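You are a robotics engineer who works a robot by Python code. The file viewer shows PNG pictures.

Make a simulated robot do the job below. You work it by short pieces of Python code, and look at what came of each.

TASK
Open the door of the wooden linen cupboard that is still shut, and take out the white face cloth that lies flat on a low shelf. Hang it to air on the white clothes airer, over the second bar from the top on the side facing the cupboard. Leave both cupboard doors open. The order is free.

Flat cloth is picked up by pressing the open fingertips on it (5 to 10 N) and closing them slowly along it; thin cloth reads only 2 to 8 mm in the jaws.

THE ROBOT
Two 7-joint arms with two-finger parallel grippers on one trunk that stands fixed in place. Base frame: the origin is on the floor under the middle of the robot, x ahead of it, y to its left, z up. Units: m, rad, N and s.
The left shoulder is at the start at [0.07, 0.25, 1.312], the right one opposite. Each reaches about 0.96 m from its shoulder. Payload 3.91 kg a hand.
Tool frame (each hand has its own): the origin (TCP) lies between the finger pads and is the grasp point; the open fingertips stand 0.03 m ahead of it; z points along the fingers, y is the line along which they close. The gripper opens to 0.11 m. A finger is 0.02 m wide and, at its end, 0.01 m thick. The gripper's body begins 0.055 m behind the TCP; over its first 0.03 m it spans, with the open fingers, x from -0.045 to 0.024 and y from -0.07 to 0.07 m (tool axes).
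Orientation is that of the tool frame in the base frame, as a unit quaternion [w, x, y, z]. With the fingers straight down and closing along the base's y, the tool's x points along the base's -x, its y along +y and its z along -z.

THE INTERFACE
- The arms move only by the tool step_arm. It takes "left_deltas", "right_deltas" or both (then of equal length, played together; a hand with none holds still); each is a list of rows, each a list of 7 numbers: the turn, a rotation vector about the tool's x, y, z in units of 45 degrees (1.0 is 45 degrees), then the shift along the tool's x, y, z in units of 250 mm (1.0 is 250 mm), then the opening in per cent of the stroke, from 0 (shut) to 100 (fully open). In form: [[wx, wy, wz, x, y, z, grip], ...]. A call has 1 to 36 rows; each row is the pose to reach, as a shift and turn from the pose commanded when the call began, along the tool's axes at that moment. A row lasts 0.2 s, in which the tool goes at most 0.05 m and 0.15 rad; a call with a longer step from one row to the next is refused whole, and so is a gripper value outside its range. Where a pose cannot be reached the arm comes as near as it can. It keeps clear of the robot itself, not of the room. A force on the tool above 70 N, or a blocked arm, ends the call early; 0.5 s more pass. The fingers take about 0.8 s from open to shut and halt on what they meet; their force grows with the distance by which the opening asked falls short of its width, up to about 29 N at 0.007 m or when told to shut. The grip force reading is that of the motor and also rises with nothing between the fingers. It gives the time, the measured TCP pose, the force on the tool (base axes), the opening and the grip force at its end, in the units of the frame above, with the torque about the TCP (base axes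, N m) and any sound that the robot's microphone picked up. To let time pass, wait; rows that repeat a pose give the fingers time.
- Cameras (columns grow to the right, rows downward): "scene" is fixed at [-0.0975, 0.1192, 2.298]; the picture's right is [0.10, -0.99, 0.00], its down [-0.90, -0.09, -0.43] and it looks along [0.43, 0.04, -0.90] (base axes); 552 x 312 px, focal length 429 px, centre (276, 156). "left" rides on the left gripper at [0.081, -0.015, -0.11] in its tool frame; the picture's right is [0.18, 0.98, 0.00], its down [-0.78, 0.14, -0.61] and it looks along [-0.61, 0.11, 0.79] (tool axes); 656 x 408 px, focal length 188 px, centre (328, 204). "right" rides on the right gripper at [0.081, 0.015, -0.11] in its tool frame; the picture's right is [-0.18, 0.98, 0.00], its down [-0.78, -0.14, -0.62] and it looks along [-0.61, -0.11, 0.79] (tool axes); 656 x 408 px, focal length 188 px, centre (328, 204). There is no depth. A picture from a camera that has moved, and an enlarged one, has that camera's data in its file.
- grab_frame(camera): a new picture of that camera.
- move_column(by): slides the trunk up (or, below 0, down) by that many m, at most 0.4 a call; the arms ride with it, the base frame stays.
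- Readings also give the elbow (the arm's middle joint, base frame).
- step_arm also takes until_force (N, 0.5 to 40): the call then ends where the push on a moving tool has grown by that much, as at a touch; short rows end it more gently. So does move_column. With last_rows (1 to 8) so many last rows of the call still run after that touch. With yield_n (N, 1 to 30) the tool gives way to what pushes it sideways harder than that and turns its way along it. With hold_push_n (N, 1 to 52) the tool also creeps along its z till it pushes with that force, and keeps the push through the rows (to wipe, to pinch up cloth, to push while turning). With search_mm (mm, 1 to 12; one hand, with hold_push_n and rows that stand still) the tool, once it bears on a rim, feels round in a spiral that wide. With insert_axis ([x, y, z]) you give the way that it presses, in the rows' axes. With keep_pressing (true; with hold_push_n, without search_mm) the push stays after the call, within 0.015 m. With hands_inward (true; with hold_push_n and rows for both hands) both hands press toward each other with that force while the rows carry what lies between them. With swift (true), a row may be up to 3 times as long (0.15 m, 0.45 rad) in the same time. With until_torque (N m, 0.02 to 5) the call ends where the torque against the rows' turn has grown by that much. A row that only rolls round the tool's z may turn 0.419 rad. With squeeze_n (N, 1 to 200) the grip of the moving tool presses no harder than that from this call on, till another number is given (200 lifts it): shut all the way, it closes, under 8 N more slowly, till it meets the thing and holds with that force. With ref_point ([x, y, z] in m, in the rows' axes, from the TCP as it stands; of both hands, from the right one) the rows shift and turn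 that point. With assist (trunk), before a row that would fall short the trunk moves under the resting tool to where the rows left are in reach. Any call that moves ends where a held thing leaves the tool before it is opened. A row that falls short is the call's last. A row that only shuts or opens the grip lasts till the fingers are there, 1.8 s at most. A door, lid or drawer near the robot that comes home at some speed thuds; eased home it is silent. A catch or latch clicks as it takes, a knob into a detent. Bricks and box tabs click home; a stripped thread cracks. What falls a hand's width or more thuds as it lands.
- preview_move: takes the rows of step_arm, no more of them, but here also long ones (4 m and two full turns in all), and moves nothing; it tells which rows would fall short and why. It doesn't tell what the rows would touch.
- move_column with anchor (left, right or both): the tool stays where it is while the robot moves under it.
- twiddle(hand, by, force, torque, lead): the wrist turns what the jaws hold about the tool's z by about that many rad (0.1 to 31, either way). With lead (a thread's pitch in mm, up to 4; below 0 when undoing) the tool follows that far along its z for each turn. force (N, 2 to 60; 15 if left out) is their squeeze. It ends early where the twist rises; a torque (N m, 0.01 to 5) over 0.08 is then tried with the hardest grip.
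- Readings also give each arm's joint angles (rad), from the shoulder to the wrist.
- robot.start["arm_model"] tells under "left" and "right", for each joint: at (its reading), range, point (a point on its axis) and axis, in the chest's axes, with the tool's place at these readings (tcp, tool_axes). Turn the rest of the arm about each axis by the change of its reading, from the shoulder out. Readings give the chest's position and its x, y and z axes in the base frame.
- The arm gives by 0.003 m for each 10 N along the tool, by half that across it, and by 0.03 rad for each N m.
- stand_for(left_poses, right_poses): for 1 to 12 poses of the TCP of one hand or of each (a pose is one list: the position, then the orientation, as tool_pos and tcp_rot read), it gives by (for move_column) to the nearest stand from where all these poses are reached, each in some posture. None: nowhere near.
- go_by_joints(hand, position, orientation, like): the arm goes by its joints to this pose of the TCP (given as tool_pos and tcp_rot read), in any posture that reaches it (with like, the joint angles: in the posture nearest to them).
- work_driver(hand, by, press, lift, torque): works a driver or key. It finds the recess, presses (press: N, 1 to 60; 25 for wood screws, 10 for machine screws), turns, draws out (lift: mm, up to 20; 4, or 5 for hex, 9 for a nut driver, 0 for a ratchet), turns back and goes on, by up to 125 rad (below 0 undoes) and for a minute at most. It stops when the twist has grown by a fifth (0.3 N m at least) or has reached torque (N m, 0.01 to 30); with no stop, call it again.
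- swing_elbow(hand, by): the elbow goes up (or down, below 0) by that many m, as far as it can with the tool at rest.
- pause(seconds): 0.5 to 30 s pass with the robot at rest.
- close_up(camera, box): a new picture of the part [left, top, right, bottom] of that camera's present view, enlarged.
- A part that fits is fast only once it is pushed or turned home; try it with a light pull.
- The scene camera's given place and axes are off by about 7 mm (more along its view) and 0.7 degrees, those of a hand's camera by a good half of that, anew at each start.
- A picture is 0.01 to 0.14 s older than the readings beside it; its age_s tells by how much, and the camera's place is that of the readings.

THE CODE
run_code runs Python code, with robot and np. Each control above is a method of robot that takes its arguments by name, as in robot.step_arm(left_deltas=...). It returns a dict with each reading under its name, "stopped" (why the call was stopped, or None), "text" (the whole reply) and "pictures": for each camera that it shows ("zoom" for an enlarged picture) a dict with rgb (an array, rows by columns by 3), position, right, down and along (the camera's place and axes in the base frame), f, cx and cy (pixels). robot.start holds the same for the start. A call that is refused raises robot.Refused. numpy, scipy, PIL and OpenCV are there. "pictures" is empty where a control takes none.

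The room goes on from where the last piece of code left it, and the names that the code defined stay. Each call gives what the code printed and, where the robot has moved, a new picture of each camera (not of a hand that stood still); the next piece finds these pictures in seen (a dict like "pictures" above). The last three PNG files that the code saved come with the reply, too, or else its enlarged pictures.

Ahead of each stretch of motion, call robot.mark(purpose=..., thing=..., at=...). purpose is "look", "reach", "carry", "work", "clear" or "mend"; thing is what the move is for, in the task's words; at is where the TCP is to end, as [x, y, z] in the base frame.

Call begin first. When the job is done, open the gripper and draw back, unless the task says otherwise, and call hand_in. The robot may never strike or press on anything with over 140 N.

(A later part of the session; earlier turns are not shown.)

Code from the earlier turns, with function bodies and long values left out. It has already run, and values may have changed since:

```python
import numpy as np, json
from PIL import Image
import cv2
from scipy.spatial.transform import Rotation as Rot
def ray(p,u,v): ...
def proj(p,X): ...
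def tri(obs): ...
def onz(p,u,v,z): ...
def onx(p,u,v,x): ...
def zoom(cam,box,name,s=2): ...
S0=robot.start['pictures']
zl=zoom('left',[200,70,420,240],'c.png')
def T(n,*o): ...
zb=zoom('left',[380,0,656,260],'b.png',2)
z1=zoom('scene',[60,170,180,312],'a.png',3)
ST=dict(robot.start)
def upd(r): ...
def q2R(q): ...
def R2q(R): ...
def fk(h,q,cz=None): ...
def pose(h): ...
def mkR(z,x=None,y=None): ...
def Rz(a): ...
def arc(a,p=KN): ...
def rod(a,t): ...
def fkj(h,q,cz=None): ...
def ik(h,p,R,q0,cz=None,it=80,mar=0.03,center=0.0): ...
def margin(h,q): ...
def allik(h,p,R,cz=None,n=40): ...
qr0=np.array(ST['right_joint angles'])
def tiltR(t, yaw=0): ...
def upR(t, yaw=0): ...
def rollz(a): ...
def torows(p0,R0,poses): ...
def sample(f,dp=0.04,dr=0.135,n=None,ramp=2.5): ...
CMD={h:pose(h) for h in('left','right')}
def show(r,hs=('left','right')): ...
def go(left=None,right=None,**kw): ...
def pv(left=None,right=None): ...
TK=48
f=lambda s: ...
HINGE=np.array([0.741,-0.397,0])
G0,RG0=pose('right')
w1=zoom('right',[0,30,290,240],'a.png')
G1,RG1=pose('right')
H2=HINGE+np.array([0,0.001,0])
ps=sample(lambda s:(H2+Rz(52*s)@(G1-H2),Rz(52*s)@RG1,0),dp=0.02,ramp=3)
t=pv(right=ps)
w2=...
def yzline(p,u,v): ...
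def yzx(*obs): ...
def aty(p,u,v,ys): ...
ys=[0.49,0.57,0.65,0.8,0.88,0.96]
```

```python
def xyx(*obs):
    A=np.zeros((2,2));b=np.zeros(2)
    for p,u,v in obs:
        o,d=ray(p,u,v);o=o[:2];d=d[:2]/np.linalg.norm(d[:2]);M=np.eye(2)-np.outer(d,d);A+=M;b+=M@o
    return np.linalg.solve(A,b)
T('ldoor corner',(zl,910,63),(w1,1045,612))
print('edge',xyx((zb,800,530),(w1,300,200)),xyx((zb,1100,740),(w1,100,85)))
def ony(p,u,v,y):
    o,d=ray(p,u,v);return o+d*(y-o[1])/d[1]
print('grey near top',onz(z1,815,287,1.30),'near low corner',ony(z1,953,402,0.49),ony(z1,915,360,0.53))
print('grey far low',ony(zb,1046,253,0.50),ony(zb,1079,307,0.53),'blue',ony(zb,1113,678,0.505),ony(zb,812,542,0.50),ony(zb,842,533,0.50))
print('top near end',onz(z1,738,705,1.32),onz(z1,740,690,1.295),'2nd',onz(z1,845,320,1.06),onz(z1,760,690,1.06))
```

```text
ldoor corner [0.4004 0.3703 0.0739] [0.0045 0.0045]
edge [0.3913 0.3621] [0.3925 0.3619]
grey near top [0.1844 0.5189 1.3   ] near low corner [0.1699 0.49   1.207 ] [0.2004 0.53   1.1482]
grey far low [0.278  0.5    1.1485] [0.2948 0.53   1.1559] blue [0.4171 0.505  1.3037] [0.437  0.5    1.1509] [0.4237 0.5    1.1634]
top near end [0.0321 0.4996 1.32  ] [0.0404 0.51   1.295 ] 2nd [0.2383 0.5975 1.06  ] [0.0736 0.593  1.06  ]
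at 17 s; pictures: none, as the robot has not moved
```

```python
def segd(P,a,b):
    a=np.array(a,float);b=np.array(b,float);t=np.clip((P-a)@(b-a)/((b-a)@(b-a)),0,1);return np.linalg.norm(P-a-t[:,None]*(b-a),axis=1)
def boxd(P,lo,hi): return np.linalg.norm(np.maximum(0,np.maximum(np.array(lo)-P,P-np.array(hi))),axis=1)
BARS=[(0.512,1.293),(0.595,1.06),(0.672,0.825),(0.755,0.59),(0.94,1.28),(0.865,1.055),(0.79,0.825),(0.685,0.59),(0.60,0.365),(0.52,0.135)]
def obst(P):
    D={}
    D['ldoor']=segd(P[:,:2],[0.405,0.368],[0.74,0.286])-0.012
    D['lknob']=np.linalg.norm(P-[0.44,0.397,1.02],axis=1)-0.022
    D['rdoor']=segd(P[:,:2],[0.405,-0.43],[0.74,-0.387])-0.012
    D['rknob']=np.linalg.norm(P-[0.433,-0.462,1.02],axis=1)-0.022
    D['shelf']=np.min([boxd(P,[0.762,-0.4,z-0.02],[1.2,0.3,z]) for z in(0.10,0.452,0.78,1.11,1.44,1.77)],0)
    D['side']=np.minimum(boxd(P,[0.76,0.277,0],[1.2,0.3,2]),boxd(P,[0.76,-0.4,0],[1.2,-0.378,2]))
    D['bar2']=segd(P,[0.055,*BARS[1]],[0.65,*BARS[1]])-0.004
    D['bars']=np.min([segd(P,[0.055,y,z],[0.65,y,z]) for i,(y,z) in enumerate(BARS) if i!=1],0)-0.004
    D['tubes']=np.min([segd(P,[x,ya,0],[x,yb,1.32]) for x in(0.05,0.655) for ya,yb in((0.966,0.50),(0.48,0.955))],0)-0.009
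    D['cloths']=np.min([boxd(P,[0.18,0.492,1.145],[0.31,0.535,1.305]),boxd(P,[0.41,0.492,1.145],[0.6,0.535,1.305]),boxd(P,[0.1,0.92,1.12],[0.6,0.96,1.3])],0)
    return D
def body(h,q,cz=None,cloth=False):
    t,R,pts,J=fkj(h,q,cz);P=[];r=[];nm=[]
    def add(n,p,rr):P.append(p);r.append(rr);nm.append(n)
    for s in np.linspace(0,1,9):add('upper',pts[1]+(pts[3]-pts[1])*s,0.058)
    add('elbow',pts[3],0.07)
    for s in np.linspace(0,1,9):add('fore',pts[3]+(pts[5]-pts[3])*s,0.052-0.01*s)
    add('wrist',pts[5],0.055);add('hand',t-0.135*R[:,2],0.045)
    for y in(-0.04,0,0.04):
        for x in(-0.02,0.0):add('body',t+R@[x,y,-0.08],0.028)
    add('cam',t+R@[0.085,-0.015 if h=='left' else 0.015,-0.115],0.03)
    for z in(-0.03,0,0.018):add('finger',t+R@[0,0,z],0.012)
    if cloth:
        tip=t+0.03*R[:,2];u=np.cross(R[:,1],[0,0,1]);u/=np.linalg.norm(u)+1e-9
        for a in(-0.07,0,0.07):
            for d in(0.03,0.08,0.125):add('cloth',tip+a*u-[0,0,d],0.015)
    return np.array(P),np.array(r),nm
def clear(h,q,cz=None,cloth=False,skip=()):
    P,r,nm=body(h,q,cz,cloth);D=obst(P);best=(9,'','')
    for k,d in D.items():
        d=d-r
        for i in np.argsort(d):
            if (nm[i],k) in skip:continue
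            if d[i]<best[0]:best=(round(float(d[i]),3),nm[i],k)
            break
    return best
def sim(h,ps,q,cz=None,every=3,cloth=False,skip=(),quiet=False):
    worst=(9,);me=0
    for i,(p,R,g) in enumerate(ps):
        q,e,pts=ik(h,np.array(p),R,q,cz,mar=0.01);c=clear(h,q,cz,cloth,skip);worst=min(worst,c);me=max(me,e)
        if not quiet and(i%every==0 or i==len(ps)-1):print(i,np.round(p,3),np.round(q,2),'el',np.round(pts[3],3),round(e,4),c)
    return q,worst,me
def bez(*P):
    P=[np.array(p,float) for p in P]
    def f(s):
        Q=P
        while len(Q)>1:Q=[a+(b-a)*s for a,b in zip(Q[:-1],Q[1:])]
        return Q[0]
    return f
ql0=np.array(ST['left_joint angles']);print(clear('left',ql0))
pl0,Rl0=CMD['left']
for sg in(1,-1):
    B=bez(pl0,[0.42,-0.05,1.32],[0.55,-0.03,1.25],[0.69,0.003,1.235])
    ps=sample(lambda s:(B(s),tiltR(45*s)@rollz(sg*180*s),50))
    print(sg);q,w,e=sim('left',ps,ql0);print(w,e)
```

```text
(0.021, 'fore', 'ldoor')
1
0 [0.399 0.142 1.377] [ 2.37  0.71 -1.75  2.06  2.26 -1.61  1.29] el [0.289 0.495 1.538] 0.0001 (0.015, 'fore', 'ldoor')
3 [0.41  0.088 1.358] [ 2.3   0.58 -1.7   2.06  2.15 -1.54  1.07] el [0.325 0.452 1.543] 0.0 (0.002, 'fore', 'ldoor')
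6 [0.431 0.041 1.336] [ 2.23  0.46 -1.67  2.03  2.   -1.49  0.79] el [0.358 0.409 1.536] 0.0 (-0.02, 'fore', 'ldoor')
9 [0.459 0.009 1.314] [ 2.16  0.38 -1.67  1.99  1.84 -1.47  0.46] el [0.382 0.378 1.524] 0.0 (-0.057, 'elbow', 'ldoor')
12 [ 0.493 -0.009  1.294] [ 2.11  0.33 -1.71  1.94  1.69 -1.44  0.09] el [0.398 0.358 1.51 ] 0.0 (-0.07, 'elbow', 'ldoor')
15 [ 0.534 -0.017  1.275] [ 2.07  0.3  -1.76  1.9   1.54 -1.39 -0.29] el [0.408 0.347 1.498] 0.0 (-0.063, 'elbow', 'ldoor')
18 [ 0.578 -0.017  1.259] [ 2.05  0.28 -1.82  1.84  1.41 -1.33 -0.69] el [0.415 0.342 1.489] 0.0 (-0.059, 'elbow', 'ldoor')
21 [ 0.626 -0.011  1.246] [ 2.04  0.27 -1.9   1.77  1.29 -1.24 -1.08] el [0.418 0.338 1.483] 0.0 (-0.056, 'elbow', 'ldoor')
24 [ 0.676 -0.     1.237] [ 2.03  0.26 -1.99  1.68  1.19 -1.14 -1.46] el [0.421 0.333 1.48 ] 0.0 (-0.051, 'elbow', 'ldoor')
26 [0.69  0.003 1.235] [ 2.03  0.25 -2.01  1.66  1.17 -1.11 -1.56] el [0.422 0.33  1.48 ] 0.0 (-0.05, 'elbow', 'ldoor')
(-0.07, 'elbow', 'ldoor') 0.00011017103315206977
-1
0 [0.399 0.142 1.377] [ 2.38  0.71 -1.76  2.06  2.27 -1.61  1.33] el [0.287 0.495 1.54 ] 0.0001 (0.016, 'fore', 'ldoor')
3 [0.41  0.088 1.358] [ 2.41  0.56 -1.82  2.06  2.21 -1.45  1.73] el [0.302 0.446 1.571] 0.0 (0.02, 'fore', 'ldoor')
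6 [0.431 0.041 1.336] [ 2.45  0.42 -1.91  2.03  2.14 -1.3   2.16] el [0.31  0.394 1.597] 0.0 (0.017, 'elbow', 'ldoor')
9 [0.459 0.009 1.314] [ 2.48  0.3  -2.01  1.99  2.07 -1.16  2.58] el [0.312 0.348 1.614] 0.0 (0.013, 'elbow', 'ldoor')
12 [ 0.493 -0.009  1.294] [ 2.5   0.19 -2.11  1.94  1.99 -1.03  2.99] el [0.312 0.309 1.624] 0.0 (0.028, 'elbow', 'ldoor')
15 [ 0.534 -0.017  1.275] [ 2.79 -0.2  -2.55  1.9   2.53 -0.53  2.99] el [0.215 0.157 1.674] 0.0 (0.185, 'upper', 'tubes')
18 [ 0.578 -0.017  1.259] [ 2.66 -0.11 -2.56  1.72  2.66 -0.6   2.99] el [0.264 0.192 1.657] 0.0821 (0.143, 'elbow', 'ldoor')
21 [ 0.626 -0.011  1.246] [ 2.46  0.05 -2.56  1.58  2.73 -0.51  2.99] el [0.331 0.257 1.614] 0.1501 (0.051, 'elbow', 'ldoor')
24 [ 0.676 -0.     1.237] [ 2.28  0.21 -2.56  1.59  2.85 -0.13  2.99] el [0.375 0.319 1.559] 0.1836 (-0.025, 'elbow', 'ldoor')
26 [0.69  0.003 1.235] [ 2.24  0.25 -2.56  1.6   2.85 -0.01  2.99] el [0.383 0.336 1.543] 0.1879 (-0.043, 'elbow', 'ldoor')
(-0.043, 'elbow', 'ldoor') 0.18790240100960331
at 17 s; pictures: none, as the robot has not moved
```

```python
np.set_printoptions(precision=3,suppress=True,linewidth=190)
Rp=upR(45)
def swivels(h,p,R,cz,n=60,skip=(),cloth=False):
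    S=allik(h,np.array(p),R,cz,n);S.sort(key=lambda s:(s[0][5]>0,s[0][2]));out=[]
    for q,pts in S:
        if out and np.linalg.norm(out[-1]-q)<0.35:continue
        out.append(q);print('  ',np.round(q,2),'el',pts[3],clear(h,q,cz,cloth,skip))
    return out
print('pick');A=swivels('left',[0.914,0.003,0.482],Rp,0.60,skip=[('finger','shelf')])
print('hang high');B_=swivels('left',[0.30,0.58,1.19],Rp,1.50)
print('hang end');C_=swivels('left',[0.30,0.645,1.085],Rp,1.50)
print('prepick')
for q in swivels('left',[0.70,0.0,1.235],Rp,None):
    w=min(clear('left',ql0+(q-ql0)*s) for s in np.linspace(0.04,1,25));print('       way',w)
```

```text
pick
   [ 1.7  -0.1  -1.99  0.52  1.47 -0.85 -2.33] el [0.461 0.19  0.644] (0.044, 'body', 'shelf')
   [ 1.64 -0.08 -1.74  0.53  1.23 -0.92 -2.35] el [0.463 0.196 0.624] (0.044, 'body', 'shelf')
   [ 1.53 -0.09 -1.32  0.53  0.85 -1.02 -2.43] el [0.463 0.195 0.588] (0.044, 'body', 'shelf')
   [ 1.42 -0.14 -0.85  0.53  0.43 -1.1  -2.55] el [0.458 0.176 0.554] (0.044, 'body', 'shelf')
   [ 1.71 -0.11 -2.06  0.52 -1.6   0.83  0.81] el [0.46  0.187 0.649] (0.044, 'body', 'shelf')
   [ 1.65 -0.09 -1.81  0.52 -1.84  0.9   0.79] el [0.463 0.194 0.63 ] (0.044, 'body', 'shelf')
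   [ 1.49 -0.1  -1.18  0.52 -2.42  1.05  0.68] el [0.462 0.19  0.577] (0.044, 'body', 'shelf')
   [ 1.42 -0.14 -0.87  0.52 -2.7   1.1   0.6 ] el [0.458 0.177 0.555] (0.044, 'body', 'shelf')
   [ 1.32 -0.34 -0.02  0.53  2.83  1.12  0.34] el [0.438 0.116 0.529] (0.044, 'body', 'shelf')
hang high
   [ 2.15  2.53 -2.22  2.19  1.21 -0.86  2.88] el [-0.194  0.49   1.315] (-0.023, 'body', 'cloths')
   [ 1.51  2.21 -2.11  2.19  1.1  -0.3  -2.97] el [-0.159  0.58   1.503] (-0.023, 'body', 'cloths')
   [ 1.26  2.14 -2.    2.19  0.7  -0.16 -2.49] el [-0.125  0.596  1.554] (-0.023, 'body', 'cloths')
   [ 1.12  2.11 -1.93  2.19  0.21 -0.12 -1.96] el [-0.105  0.602  1.576] (-0.023, 'body', 'cloths')
   [ 1.02  2.09 -1.88  2.19 -0.21 -0.12 -1.51] el [-0.092  0.606  1.59 ] (-0.023, 'body', 'cloths')
   [ 0.96  2.08 -1.84  2.19 -0.45 -0.13 -1.25] el [-0.083  0.607  1.598] (-0.023, 'body', 'cloths')
   [ 0.86  2.07 -1.78  2.19 -0.72 -0.16 -0.96] el [-0.068  0.61   1.61 ] (-0.023, 'body', 'cloths')
   [ 0.55  2.05 -1.6   2.19 -1.08 -0.29 -0.52] el [-0.021  0.613  1.643] (-0.023, 'body', 'cloths')
   [-0.07  2.1  -1.23  2.19 -1.22 -0.59 -0.21] el [0.086 0.604 1.685] (-0.023, 'body', 'cloths')
   [-0.69  2.29 -0.97  2.19 -1.19 -0.99  0.  ] el [0.234 0.561 1.688] (-0.023, 'body', 'cloths')
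   [-0.93  2.41 -0.92  2.19 -1.14 -1.2   0.1 ] el [0.304 0.527 1.664] (-0.023, 'body', 'cloths')
   [-0.33  0.21  1.1   2.19  1.   -1.56  2.51] el [-0.051  0.349  1.131] (-0.029, 'fore', 'bars')
   [ 0.02  0.07  1.28  2.19  0.79 -1.87  2.26] el [0.081 0.295 1.103] (-0.024, 'fore', 'bars')
   [ 2.93  1.01  1.99  2.19 -1.23 -0.67 -0.16] el [0.116 0.598 1.691] (-0.023, 'body', 'cloths')
   [ 1.38  0.23  2.06  2.19 -0.69 -1.97  0.67] el [0.444 0.355 1.42 ] (-0.079, 'elbow', 'ldoor')
   [ 1.61  0.35  2.15  2.19 -0.87 -1.78  0.46] el [0.436 0.403 1.505] (-0.049, 'upper', 'ldoor')
   [ 2.03  0.62  2.23  2.19 -1.08 -1.37  0.19] el [0.356 0.494 1.631] (-0.023, 'body', 'cloths')
   [ 2.06  2.48 -2.23  2.19 -1.92  0.77 -0.22] el [-0.197  0.507  1.345] (-0.023, 'body', 'cloths')
   [ 1.75  2.31 -2.18  2.19 -1.94  0.48 -0.03] el [-0.184  0.556  1.444] (-0.023, 'body', 'cloths')
   [ 1.18  2.12 -1.96  2.19 -2.67  0.14  0.91] el [-0.114  0.6    1.566] (-0.023, 'body', 'cloths')
   [ 1.    2.09 -1.86  2.19  2.83  0.13  1.74] el [-0.088  0.606  1.593] (-0.023, 'body', 'cloths')
   [ 0.58  2.05 -1.61  2.19  2.08  0.28  2.6 ] el [-0.026  0.613  1.64 ] (-0.023, 'body', 'cloths')
   [-1.12  0.69  0.92  2.19 -1.92  0.73 -0.2 ] el [-0.197  0.515  1.359] (-0.023, 'body', 'cloths')
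   [-0.82  0.5   0.94  2.19 -1.96  1.04 -0.35] el [-0.176  0.453  1.256] (-0.028, 'fore', 'tubes')
   [-0.52  0.31  1.02  2.19 -2.06  1.37 -0.52] el [-0.109  0.387  1.168] (-0.038, 'fore', 'tubes')
   [ 0.15  0.03  1.36  2.19 -2.46  1.97 -1.  ] el [0.133 0.282 1.107] (-0.025, 'fore', 'bars')
   [2.94 1.02 1.98 2.19 1.92 0.66 2.97] el [0.114 0.598 1.691] (-0.023, 'body', 'cloths')
   [ 1.85  0.5   2.21  2.19  2.14  1.55 -2.85] el [0.4   0.456 1.583] (-0.023, 'body', 'cloths')
   [ 2.07  0.64  2.23  2.19  2.05  1.34 -2.97] el [0.345 0.502 1.639] (-0.023, 'body', 'cloths')
hang end
   [ 1.67  2.06 -2.44  1.85  1.86 -0.08  2.49] el [-0.106  0.609  1.469] (0.035, 'finger', 'bar2')
   [ 1.6   2.02 -2.42  1.85  2.27 -0.04  2.11] el [-0.096  0.614  1.48 ] (0.035, 'finger', 'bar2')
   [ 1.55  2.   -2.4   1.85 -2.82 -0.03  0.94] el [-0.087  0.618  1.489] (0.035, 'finger', 'bar2')
   [ 1.23  1.89 -2.23  1.85 -1.65 -0.18 -0.12] el [-0.042  0.633  1.526] (0.035, 'finger', 'bar2')
   [ 0.25  1.8  -1.51  1.85 -1.46 -0.47 -0.11] el [0.05  0.643 1.571] (0.036, 'finger', 'bar2')
   [-0.27  1.84 -1.11  1.85 -1.4  -0.61 -0.07] el [0.098 0.639 1.584] (0.035, 'finger', 'bar2')
   [-0.81  1.97 -0.77  1.85 -1.3  -0.84  0.01] el [0.181 0.623 1.589] (0.035, 'finger', 'bar2')
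   [-0.68  0.46  0.85  1.85  1.24 -0.96  2.45] el [-0.143  0.439  1.217] (-0.025, 'fore', 'tubes')
   [-0.22  0.17  1.15  1.85  0.94 -1.47  2.18] el [-0.008  0.334  1.117] (-0.001, 'fore', 'tubes')
   [ 0.98  0.21  2.06  1.85 -0.29 -1.93  0.97] el [0.383 0.351 1.278] (-0.055, 'elbow', 'ldoor')
   [ 2.58  1.25  2.23  1.85 -1.35 -0.72 -0.03] el [0.136 0.633 1.589] (0.035, 'finger', 'bar2')
   [ 1.45  0.55  2.35  1.85 -0.82 -1.61  0.46] el [0.397 0.469 1.449] (-0.01, 'fore', 'cloths')
   [ 1.69  0.75  2.44  1.85 -1.01 -1.38  0.27] el [0.35  0.531 1.52 ] (0.027, 'fore', 'cloths')
   [ 2.07  2.34 -2.45  1.85 -1.68  0.48 -0.53] el [-0.163  0.544  1.358] (0.03, 'fore', 'tubes')
   [ 1.61  2.03 -2.42  1.85 -0.96  0.04 -0.94] el [-0.097  0.613  1.479] (0.035, 'finger', 'bar2')
   [ 1.58  2.01 -2.41  1.85 -0.44  0.03 -1.45] el [-0.092  0.616  1.484] (0.036, 'finger', 'bar2')
   [ 1.56  2.   -2.4   1.85 -0.01  0.02 -1.88] el [-0.089  0.617  1.487] (0.035, 'finger', 'bar2')
   [ 2.28  2.52 -2.39  1.85 -1.79  0.73 -0.6 ] el [-0.166  0.492  1.283] (0.003, 'fore', 'tubes')
   [ 1.52  1.99 -2.38  1.85  0.88  0.04 -2.74] el [-0.082  0.62   1.494] (0.036, 'finger', 'bar2')
   [-1.12  0.84  0.68  1.85 -1.65  0.42 -0.51] el [-0.159  0.555  1.374] (0.036, 'finger', 'bar2')
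   [-0.85  0.6   0.76  1.85 -1.81  0.75 -0.61] el [-0.164  0.486  1.276] (0.0, 'fore', 'tubes')
   [-0.66  0.45  0.85  1.85 -1.91  0.98 -0.7 ] el [-0.14   0.436  1.213] (-0.026, 'fore', 'tubes')
   [ 0.03  0.09  1.33  1.85 -2.39  1.67 -1.15] el [0.083 0.303 1.104] (-0.002, 'fore', 'cloths')
   [ 1.06  0.26  2.11  1.85  2.76  1.9  -2.27] el [0.395 0.367 1.304] (-0.072, 'elbow', 'ldoor')
   [ 1.65  0.72  2.43  1.85  2.16  1.41 -2.85] el [0.359 0.523 1.511] (0.023, 'fore', 'cloths')
prepick
   [ 2.37 -0.07 -2.54  1.62  1.53 -0.61 -1.45] el [0.355 0.211 1.589] (0.064, 'cam', 'shelf')
   [ 2.21  0.11 -2.28  1.62  1.34 -0.87 -1.5 ] el [0.394 0.279 1.542] (0.007, 'elbow', 'ldoor')
   [ 1.61  0.31 -1.48  1.62  0.86 -1.46 -1.82] el [0.454 0.351 1.331] (-0.077, 'elbow', 'ldoor')
   [ 1.42  0.27 -1.23  1.62  0.68 -1.61 -1.97] el [0.454 0.337 1.261] (-0.063, 'elbow', 'ldoor')
   [ 1.02 -0.02 -0.67  1.62  0.14 -1.82 -2.45] el [0.417 0.229 1.119] (0.05, 'elbow', 'ldoor')
   [ 0.84 -0.37 -0.29  1.62 -0.34 -1.77 -2.89] el [0.356 0.099 1.08 ] (0.064, 'cam', 'shelf')
   [ 2.37 -0.07 -2.54  1.62 -1.61  0.6   1.7 ] el [0.354 0.21  1.589] (0.064, 'cam', 'shelf')
   [ 2.03  0.23 -2.02  1.62 -1.96  1.09  1.56] el [0.424 0.324 1.479] (-0.044, 'elbow', 'ldoor')
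   [ 1.81  0.3  -1.74  1.62 -2.12  1.3   1.45] el [0.444 0.348 1.404] (-0.072, 'elbow', 'ldoor')
   [ 1.63  0.31 -1.5   1.62 -2.27  1.45  1.33] el [0.453 0.352 1.337] (-0.078, 'elbow', 'ldoor')
   [ 1.27  0.2  -1.04  1.62 -2.62  1.7   1.04] el [0.448 0.312 1.208] (-0.038, 'elbow', 'ldoor')
   [ 1.13  0.09 -0.83  1.62 -2.82  1.78  0.85] el [0.434 0.271 1.154] (0.005, 'elbow', 'ldoor')
   [ 0.84 -0.35 -0.3   1.62  2.82  1.78  0.27] el [0.359 0.105 1.08 ] (0.064, 'cam', 'shelf')
       way (-0.016, 'elbow', 'ldoor')
       way (-0.043, 'elbow', 'ldoor')
       way (-0.081, 'elbow', 'ldoor')
       way (-0.081, 'elbow', 'ldoor')
       way (-0.079, 'elbow', 'ldoor')
       way (-0.082, 'elbow', 'ldoor')
       way (-0.016, 'elbow', 'ldoor')
       way (-0.075, 'elbow', 'ldoor')
       way (-0.081, 'elbow', 'ldoor')
       way (-0.081, 'elbow', 'ldoor')
       way (-0.079, 'elbow', 'ldoor')
       way (-0.081, 'elbow', 'ldoor')
       way (-0.08, 'elbow', 'ldoor')
at 17 s; pictures: none, as the robot has not moved
```

```python
P0=(np.array(robot.start['right_tool_pos']),q2R(robot.start['right_tcp_rot']))
pre_=np.array([0.6441,-0.083,1.0538])
seg1=sample(lambda s:(P0[0]+(pre_-P0[0])*s+np.array([-0.025,0,0])*np.sin(np.pi*s),tiltR(TK*s)@rollz(180*s),0))
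seg3=sample(lambda s:(arc(45*s,G0),Rz(45*s)@RG0,0),dp=0.02,ramp=3)
seg4=sample(lambda s:(H2+Rz(52*s)@(G1-H2),Rz(52*s)@RG1,0),dp=0.02,ramp=3)
DATA=[('right',qr0,seg1,[0.953,0.487,-1.175,1.915,-2.857,1.503,1.183],1.311),
('right',[0.974,0.442,-1.178,1.695,-2.845,1.344,1.133],seg3,[0.843,1.182,-1.251,2.271,-2.34,0.672,0.456],1.312),
('right',[0.843,1.182,-1.251,2.271,-2.34,0.672,0.456],seg4,[0.869,1.517,-1.239,1.682,-0.773,1.3,-1.815],1.312)]
for h,q,ps,qe,cz in DATA:
    qq,w,e=sim(h,ps,np.array(q),cz,quiet=True);print(qq,np.array(qe),fkj(h,qq,cz)[2][3]-fkj(h,np.array(qe),cz)[2][3])
```

```text
[ 0.951  0.482 -1.173  1.886 -2.852  1.483  1.178] [ 0.953  0.487 -1.175  1.915 -2.857  1.503  1.183] [ 0.     0.002 -0.001]
[ 0.893  1.178 -1.305  2.252 -2.34   0.661  0.469] [ 0.843  1.182 -1.251  2.271 -2.34   0.672  0.456] [0.006 0.001 0.005]
[ 0.941  1.497 -1.31   1.66  -0.771  1.303 -1.814] [ 0.869  1.517 -1.239  1.682 -0.773  1.3   -1.815] [ 0.008  0.001 -0.004]
at 17 s; pictures: none, as the robot has not moved
```

```python
import time
def cma(cost,x0,sig,iters=25,lam=24,seed=0,tmax=50):
    g=np.random.default_rng(seed);m=np.array(x0,float);n=len(m);C=np.diag(np.array(sig,float)**2);best=(cost(m),m.copy());t0=time.time()
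    mu=lam//3;w=np.log(mu+.5)-np.log(np.arange(1,mu+1));w/=w.sum()
    for it in range(iters):
        X=g.multivariate_normal(m,C,lam);c=np.array([cost(x) for x in X]);o=np.argsort(c)
        if c[o[0]]<best[0]:best=(c[o[0]],X[o[0]].copy())
        D=X[o[:mu]]-m;C=0.75*C+0.25*(D.T*w)@D;m=w@X[o[:mu]]
        if time.time()-t0>tmax:break
    return best
def rv(v): return Rot.from_rotvec(v).as_matrix()
PP=np.array([0.69,0.003,1.235])
def path1(x):
    B=bez(pl0,x[0:3],x[3:6],PP);W=bez([0,0,0],[x[6],x[7],0],[x[8],x[9],0],[0,0,0]);ro=bez([0],[x[10]],[x[11]],[1])
    return lambda s:(B(s),rv(W(s))@tiltR(45*s)@rollz(180*ro(s)[0]),100-54*s)
def evalpath(h,f,q,cz=None,n=16,cloth=False,skip=(),want=0.05,s0=1):
    pen=0;L=0;pp,Rp_,_=f(0);cs=[]
    for i,s in enumerate(np.linspace(0,1,n+1)[1:]):
        p,R,g=f(s);qn,e,pts=ik(h,p,R,q,cz,it=8,mar=0.02)
        L+=np.linalg.norm(qn-q)*0.3+np.linalg.norm(p-pp)*2+Rot.from_matrix(R@Rp_.T).magnitude()*0.3;q=qn;pp,Rp_=p,R
        c=clear(h,q,cz,cloth,skip)[0];cs.append(c)
        pen+=e*50+max(0,min(want,0.02+0.012*(i+s0))-c)*40+np.maximum(0,0.06-margin(h,q)).sum()*2
    return pen+L,q,cs
t0=time.time()
x0=[0.36,-0.02,1.36,0.5,-0.08,1.28,0,0,0,0,0.33,0.67]
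b=cma(lambda x:evalpath('left',path1(x),ql0)[0],x0,[.06]*6+[.3]*4+[.25]*2,iters=60,tmax=80)
print(b,time.time()-t0);X1=b[1]
ps=sample(path1(X1));print(sim('left',ps,ql0))
```

```text
(np.float64(3.3307483979446912), array([ 0.301, -0.067,  1.421,  0.655,  0.046,  1.31 ,  0.551, -1.318,  0.291, -0.81 ,  0.102,  0.548])) 82.28267335891724
0 [0.397 0.143 1.379] [ 2.39  0.71 -1.75  2.07  2.26 -1.61  1.31] el [0.285 0.495 1.541] 0.0001 (0.019, 'fore', 'ldoor')
3 [0.384 0.103 1.385] [ 2.49  0.57 -1.72  2.17  2.07 -1.56  1.42] el [0.279 0.449 1.587] 0.0 (0.054, 'fore', 'ldoor')
6 [0.384 0.062 1.387] [ 2.57  0.39 -1.73  2.24  1.84 -1.56  1.45] el [0.273 0.383 1.629] 0.0 (0.051, 'elbow', 'ldoor')
9 [0.407 0.032 1.382] [ 2.59  0.23 -1.8   2.26  1.59 -1.58  1.35] el [0.275 0.321 1.648] 0.0 (0.057, 'elbow', 'ldoor')
12 [0.451 0.016 1.367] [ 2.57  0.13 -1.93  2.24  1.35 -1.57  1.1 ] el [0.287 0.28  1.647] 0.0 (0.065, 'elbow', 'ldoor')
15 [0.506 0.01  1.346] [ 2.54  0.07 -2.08  2.17  1.17 -1.48  0.75] el [0.302 0.261 1.637] 0.0 (0.067, 'elbow', 'ldoor')
18 [0.562 0.011 1.322] [ 2.5   0.05 -2.21  2.08  1.07 -1.32  0.36] el [0.317 0.253 1.626] 0.0 (0.063, 'elbow', 'ldoor')
21 [0.613 0.013 1.297] [ 2.46  0.03 -2.32  1.97  1.06 -1.13 -0.06] el [0.33  0.248 1.616] 0.0 (0.06, 'elbow', 'ldoor')
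24 [0.653 0.013 1.272] [ 2.42  0.02 -2.4   1.84  1.13 -0.93 -0.52] el [0.341 0.242 1.605] 0.0 (0.059, 'elbow', 'ldoor')
27 [0.681 0.009 1.248] [ 2.38 -0.   -2.46  1.73  1.3  -0.75 -1.05] el [0.353 0.236 1.593] 0.0 (0.06, 'elbow', 'ldoor')
30 [0.69  0.003 1.235] [ 2.35  0.   -2.46  1.66  1.45 -0.69 -1.42] el [0.363 0.237 1.583] 0.0001 (0.056, 'elbow', 'ldoor')
(array([ 2.346,  0.002, -2.459,  1.659,  1.45 , -0.688, -1.422]), (0.019, 'fore', 'ldoor'), np.float64(0.00010891833558401513))
at 17 s; pictures: none, as the robot has not moved
```

```python
p0,R0=pose('right');CMD['right']=(p0,R0)
pe=p0+np.array([-0.015,-0.105,0.04])
B=bez(p0,p0-0.06*R0[:,2],pe)
ps=[(p0,R0,60)]+sample(lambda s:(B(s),R0,60+40*s),dp=0.03,ramp=2)
t=pv(right=ps)
if 'short' not in t:
    robot.mark(purpose='clear',thing='knob of the opened cupboard door',at=[float(v) for v in pe])
    r=go(right=ps)
ps1=sample(path1(X1));pv(left=ps1)
q1=sim('left',ps1,ql0,quiet=True)[0]
B=bez([0.69,0.003,0.535],[0.85,0.003,0.54],[0.914,0.003,0.53],[0.914,0.003,0.48])
print(sim('left',sample(lambda s:(B(s),Rp,46),dp=0.03),q1,0.61,every=2,skip=[('finger','shelf')]))
```

```text
every row is in reach
t 20.0 stopped None
right tool_pos=[0.4194, -0.5717, 1.0683] tcp_rot=[-0.303, 0.606, 0.685, 0.269] force=[-0.5, 0.0, -0.4] wrist_torque=[0.02, 0.0, -0.01] grip_width=0.1072 finger_force=0.1 joint angles=[0.876, 1.587, -1.187, 1.478, -0.726, 1.529, -1.955] elbow=[0.0835, -0.648, 1.3116]
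chest [0.0032, -0.0014, 1.3115] [-0.748, 0.192]
["right joints allow a turn about the tool's z of: [4.887, -1.047]"]
every row is in reach
0 [0.696 0.003 0.535] [ 2.34  0.01 -2.45  1.64  1.46 -0.69 -1.45] el [0.366 0.238 0.879] 0.0001 (0.053, 'elbow', 'ldoor')
2 [0.742 0.003 0.536] [ 2.26 -0.   -2.45  1.48  1.54 -0.69 -1.6 ] el [0.386 0.236 0.854] 0.0 (0.051, 'elbow', 'ldoor')
4 [0.801 0.003 0.535] [ 2.14 -0.01 -2.43  1.25  1.63 -0.7  -1.81] el [0.412 0.23  0.815] 0.0 (0.05, 'elbow', 'ldoor')
6 [0.858 0.003 0.529] [ 2.   -0.05 -2.38  0.96  1.72 -0.73 -2.05] el [0.437 0.215 0.764] 0.0 (0.049, 'wrist', 'shelf')
8 [0.908 0.003 0.502] [ 1.81 -0.13 -2.32  0.6   1.79 -0.76 -2.3 ] el [0.455 0.184 0.693] 0.0002 (0.065, 'body', 'shelf')
10 [0.914 0.003 0.48 ] [ 1.76 -0.15 -2.32  0.54  1.79 -0.74 -2.32] el [0.457 0.177 0.673] 0.0 (0.042, 'body', 'shelf')
(array([ 1.763, -0.146, -2.322,  0.543,  1.792, -0.745, -2.316]), (0.042, 'body', 'shelf'), np.float64(0.00015235681304637816))
at 20 s; pictures: scene, right
```

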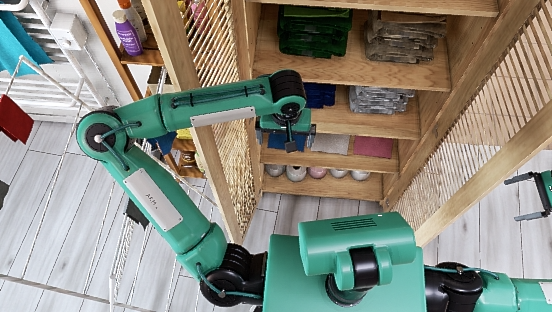

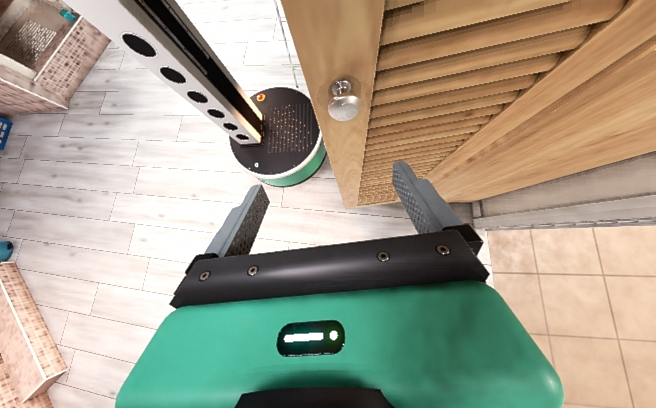

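```python
robot.mark(purpose='reach',thing='white face cloth',at=[float(v) for v in PP])
r=go(left=ps1)
print(clear('left',np.array(ST['left_joint angles'])))
```

```text
t 27.3 stopped None
left tool_pos=[0.6874, 0.0006, 1.2363] tcp_rot=[0.0, 0.924, 0.0, 0.381] force=[0.5, -0.5, 0.3] wrist_torque=[-0.01, 0.0, -0.01] grip_width=0.0516 finger_force=0.0 joint angles=[2.19, 0.175, -2.201, 1.691, 1.278, -0.951, -1.475] elbow=[0.4006, 0.3026, 1.5307]
chest [0.0039, -0.0024, 1.3118] [-0.748, 0.192]
["left joints allow a turn about the tool's z of: [1.571, -5.76]"]
(-0.016, 'elbow', 'ldoor')
at 27 s; pictures: scene, left
```

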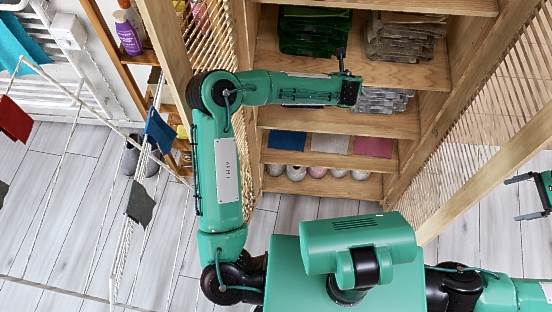

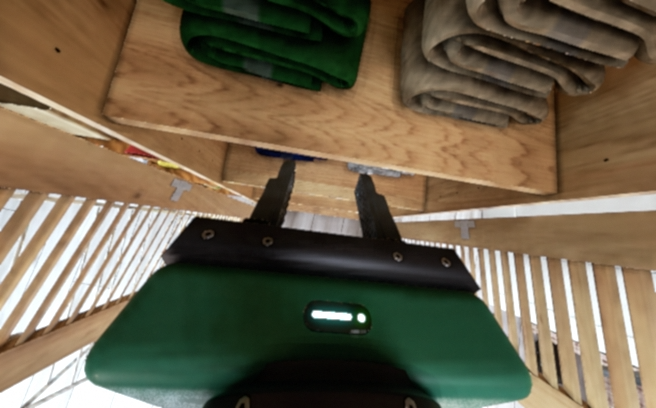

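```python
S4=dict(seen)
a=S0['scene']['rgb'];b=S4['scene']['rgb']
im=np.hstack([a[0:260,110:290],b[0:260,110:290]]);Image.fromarray(cv2.resize(im,None,fx=4,fy=4,interpolation=cv2.INTER_CUBIC)).save('a.png')
ga=cv2.cvtColor(a,cv2.COLOR_RGB2GRAY).astype(np.float32);gb=cv2.cvtColor(b,cv2.COLOR_RGB2GRAY).astype(np.float32)
print(cv2.phaseCorrelate(ga[0:60,135:215],gb[0:60,135:215]))
s1=zoom('scene',[100,60,230,200],'b.png',3)
s2=zoom('scene',[90,165,200,312],'c.png',3)
```

```text
((-4.081915882015522, -0.06802123910879843), 0.38705415566762286)
at 27 s; pictures: a.png, b.png, c.png
```

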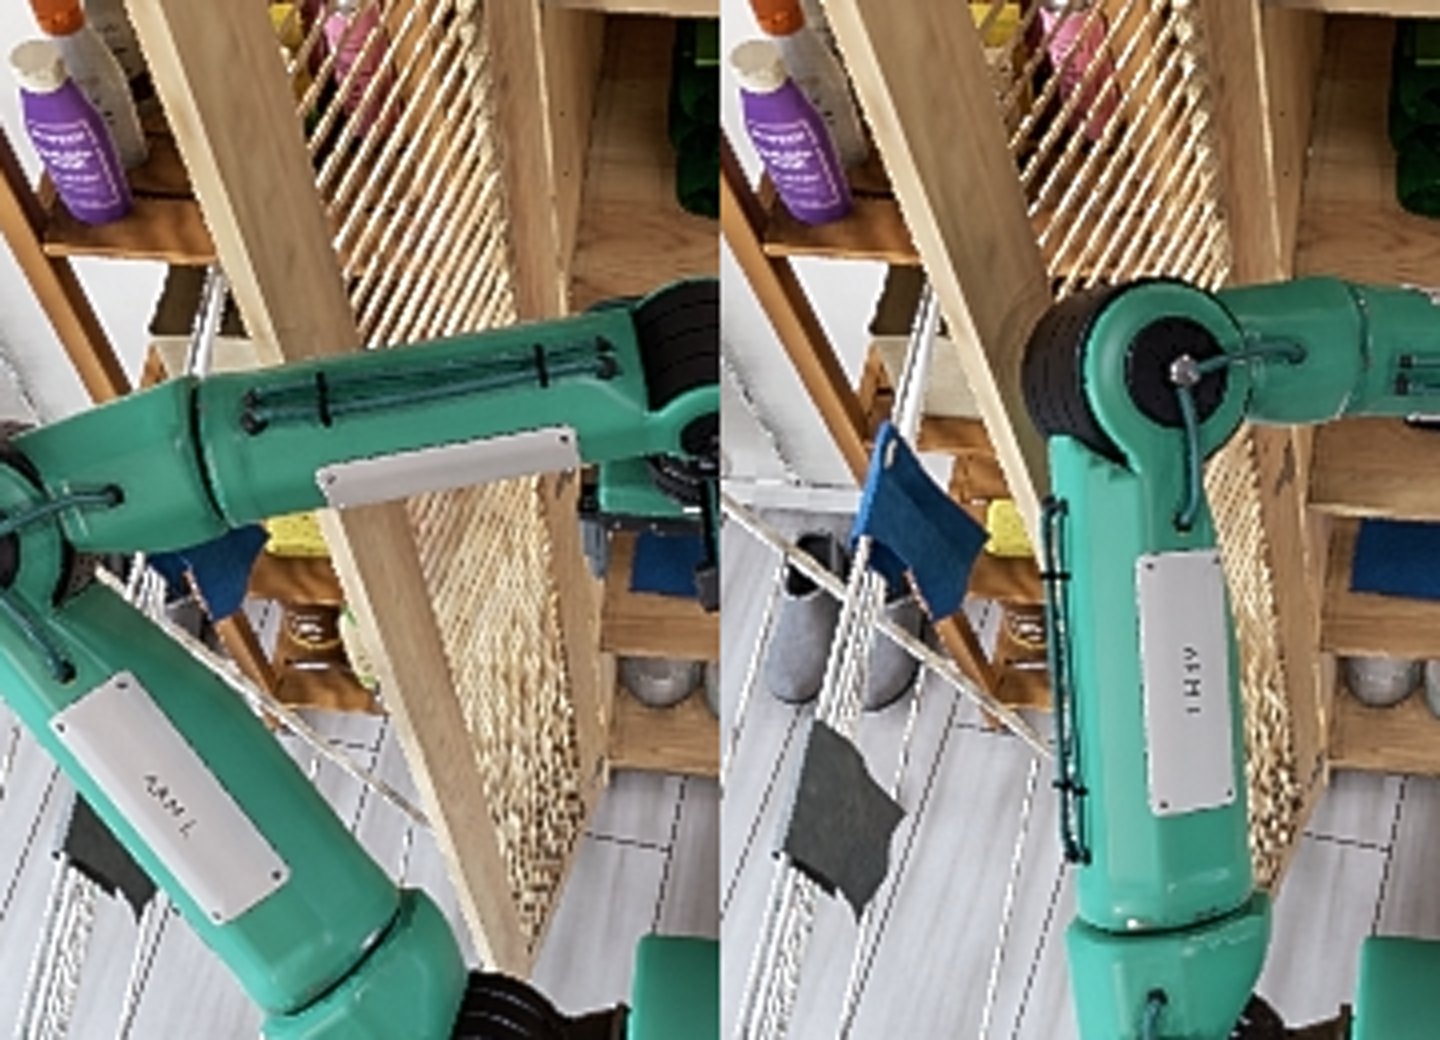

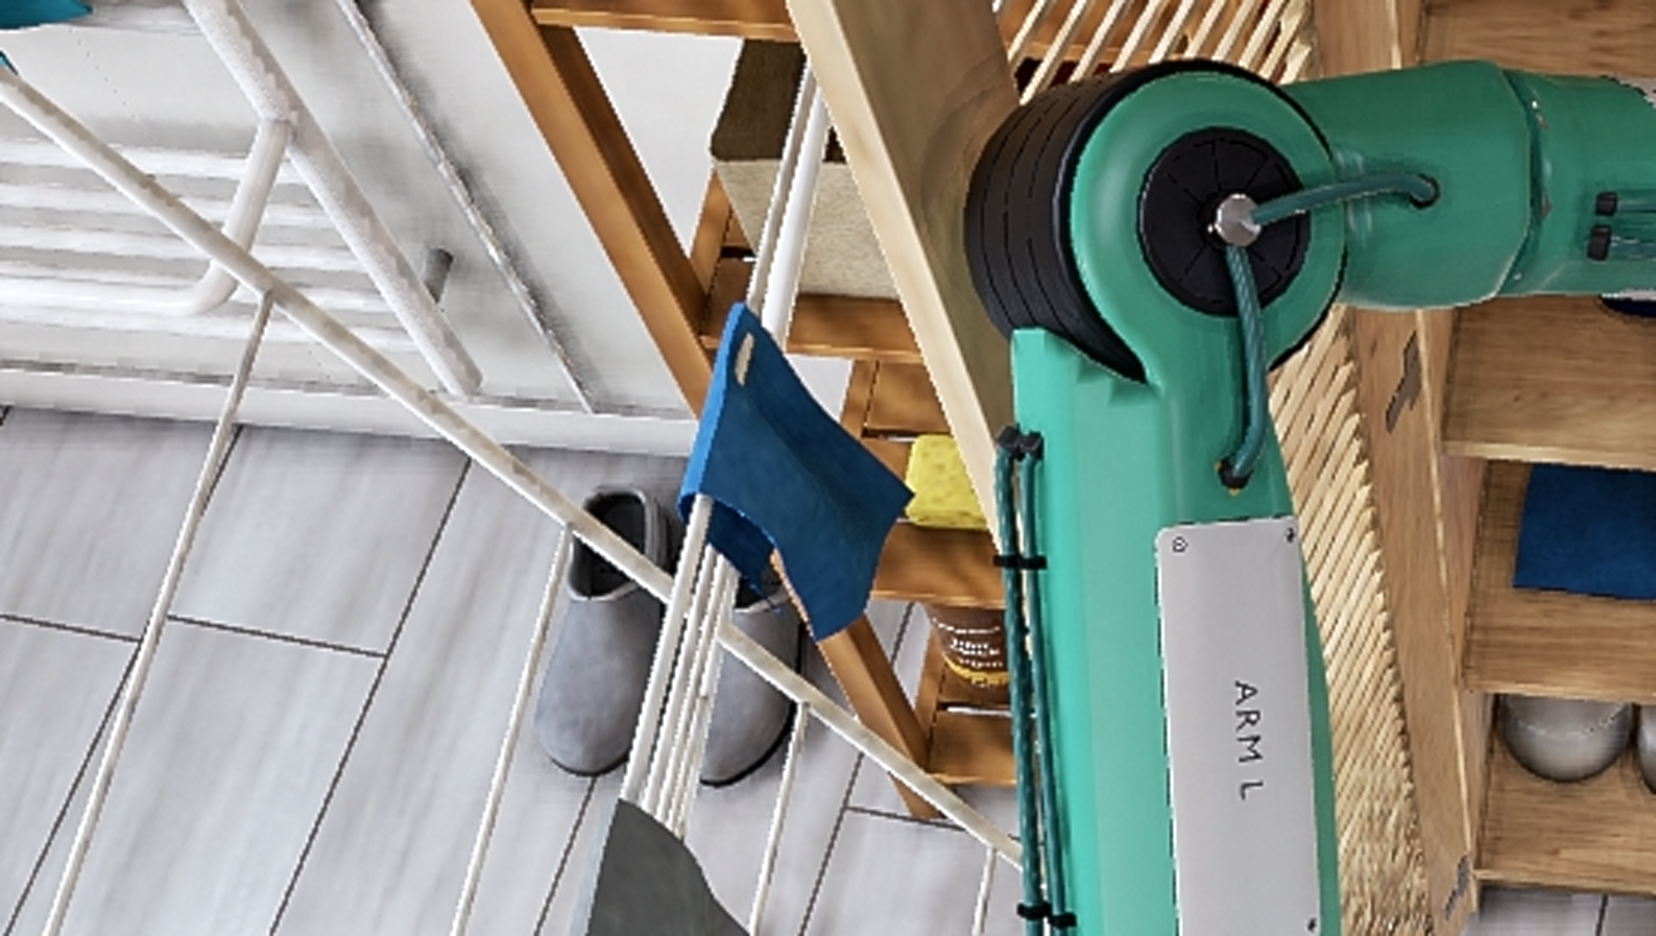

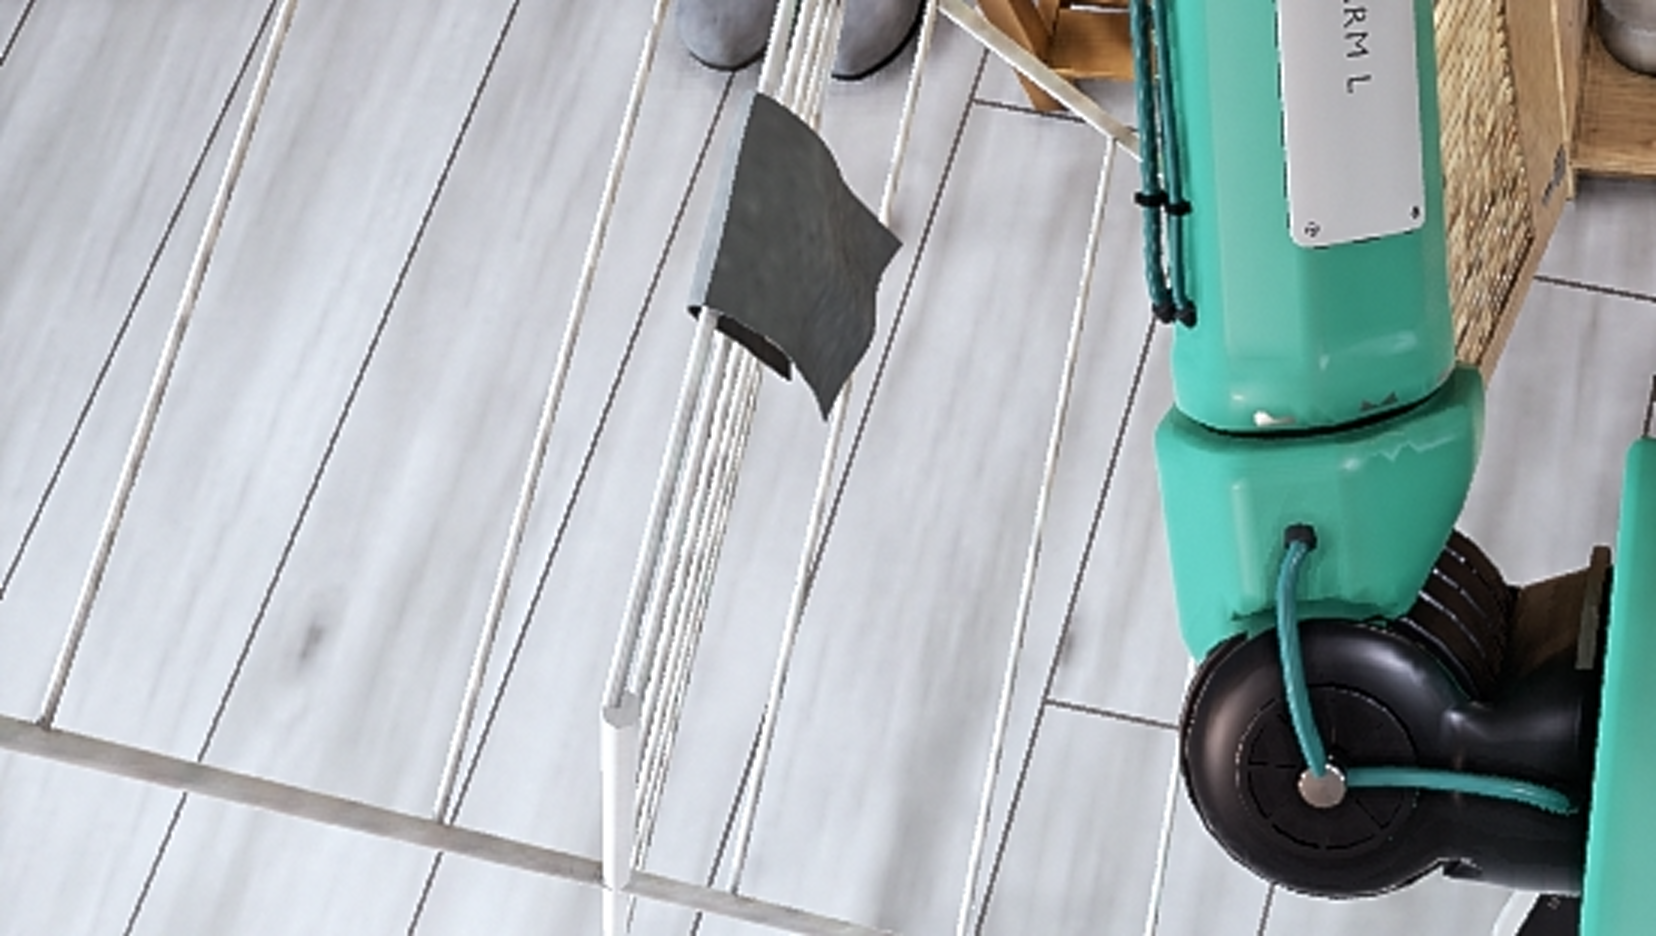

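```python
qa=np.array(ST['left_joint angles'])
DATA.append(('left',ql0,ps1,list(qa),1.312))
robot.mark(purpose='mend',thing='left elbow off the open cupboard door',at=[float(v) for v in ST['left_tool_pos']])
r=upd(robot.swing_elbow(hand='left',by=0.06));show(r,['left'])
print(clear('left',np.array(ST['left_joint angles'])))
```

```text
t 28.4 stopped None
left tool_pos=[0.6874, 0.0009, 1.2352] tcp_rot=[0.0, 0.924, 0.0, 0.382] force=[0.0, 0.0, 0.0] wrist_torque=[0.01, 0.03, -0.02] grip_width=0.0516 finger_force=0.1 joint angles=[2.393, -0.023, -2.492, 1.691, 1.468, -0.649, -1.391] elbow=[0.3554, 0.2309, 1.5965]
chest [0.004, -0.0025, 1.3122] [-0.748, 0.192]
[]
(0.069, 'elbow', 'ldoor')
at 28 s; pictures: scene
```

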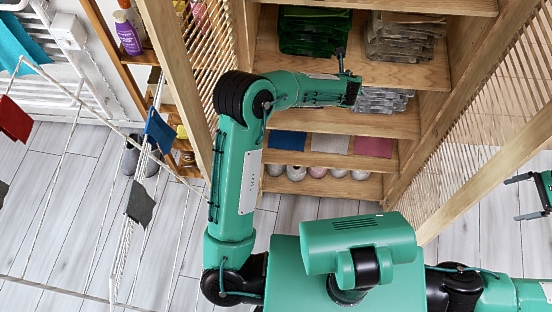

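```python
robot.mark(purpose='reach',thing='white face cloth',at=[0.687,0.001,0.565])
r=upd(robot.move_column(by=-0.37));show(r)
if r['stopped'] is None:
    m1=zoom('left',[200,40,480,215],'a.png')
    r=upd(robot.move_column(by=-0.30));show(r)
    m2=zoom('left',[130,0,530,230],'b.png')
CMD={h:pose(h) for h in('left','right')}
```

```text
t 33.4 stopped None
left tool_pos=[0.6875, 0.0022, 0.8672] tcp_rot=[0.001, 0.924, -0.001, 0.382] force=[0.4, -0.1, 0.3] wrist_torque=[0.02, 0.0, 0.02] grip_width=0.0516 finger_force=0.1 joint angles=[2.395, -0.024, -2.489, 1.688, 1.477, -0.653, -1.4] elbow=[0.3518, 0.2282, 1.2233]
right tool_pos=[0.4186, -0.5704, 0.6994] tcp_rot=[-0.303, 0.606, 0.685, 0.269] force=[0.1, 0.2, 0.8] wrist_torque=[-0.01, -0.01, 0.02] grip_width=0.1072 finger_force=0.0 joint angles=[0.876, 1.587, -1.183, 1.482, -0.728, 1.529, -1.951] elbow=[0.0841, -0.6503, 0.9376]
chest [0.0035, -0.0026, 0.9424] [-0.378, 0.562]
[]
t 37.7 stopped None
left tool_pos=[0.6868, 0.0027, 0.5671] tcp_rot=[0.001, 0.924, -0.001, 0.382] force=[0.1, 0.2, -0.3] wrist_torque=[-0.01, -0.03, 0.02] grip_width=0.0516 finger_force=0.0 joint angles=[2.393, -0.024, -2.491, 1.684, 1.478, -0.651, -1.401] elbow=[0.3544, 0.2272, 0.9237]
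right tool_pos=[0.4181, -0.5701, 0.3983] tcp_rot=[-0.303, 0.606, 0.685, 0.269] force=[-0.1, -0.7, -1.1] wrist_torque=[0.02, 0.02, -0.01] grip_width=0.1072 finger_force=0.2 joint angles=[0.855, 1.587, -1.161, 1.48, -0.728, 1.531, -1.951] elbow=[0.0822, -0.6513, 0.6405]
chest [0.0023, -0.0018, 0.6429] [-0.078, 0.862]
[]
at 38 s; pictures: scene, right, left, a.png, b.png
```

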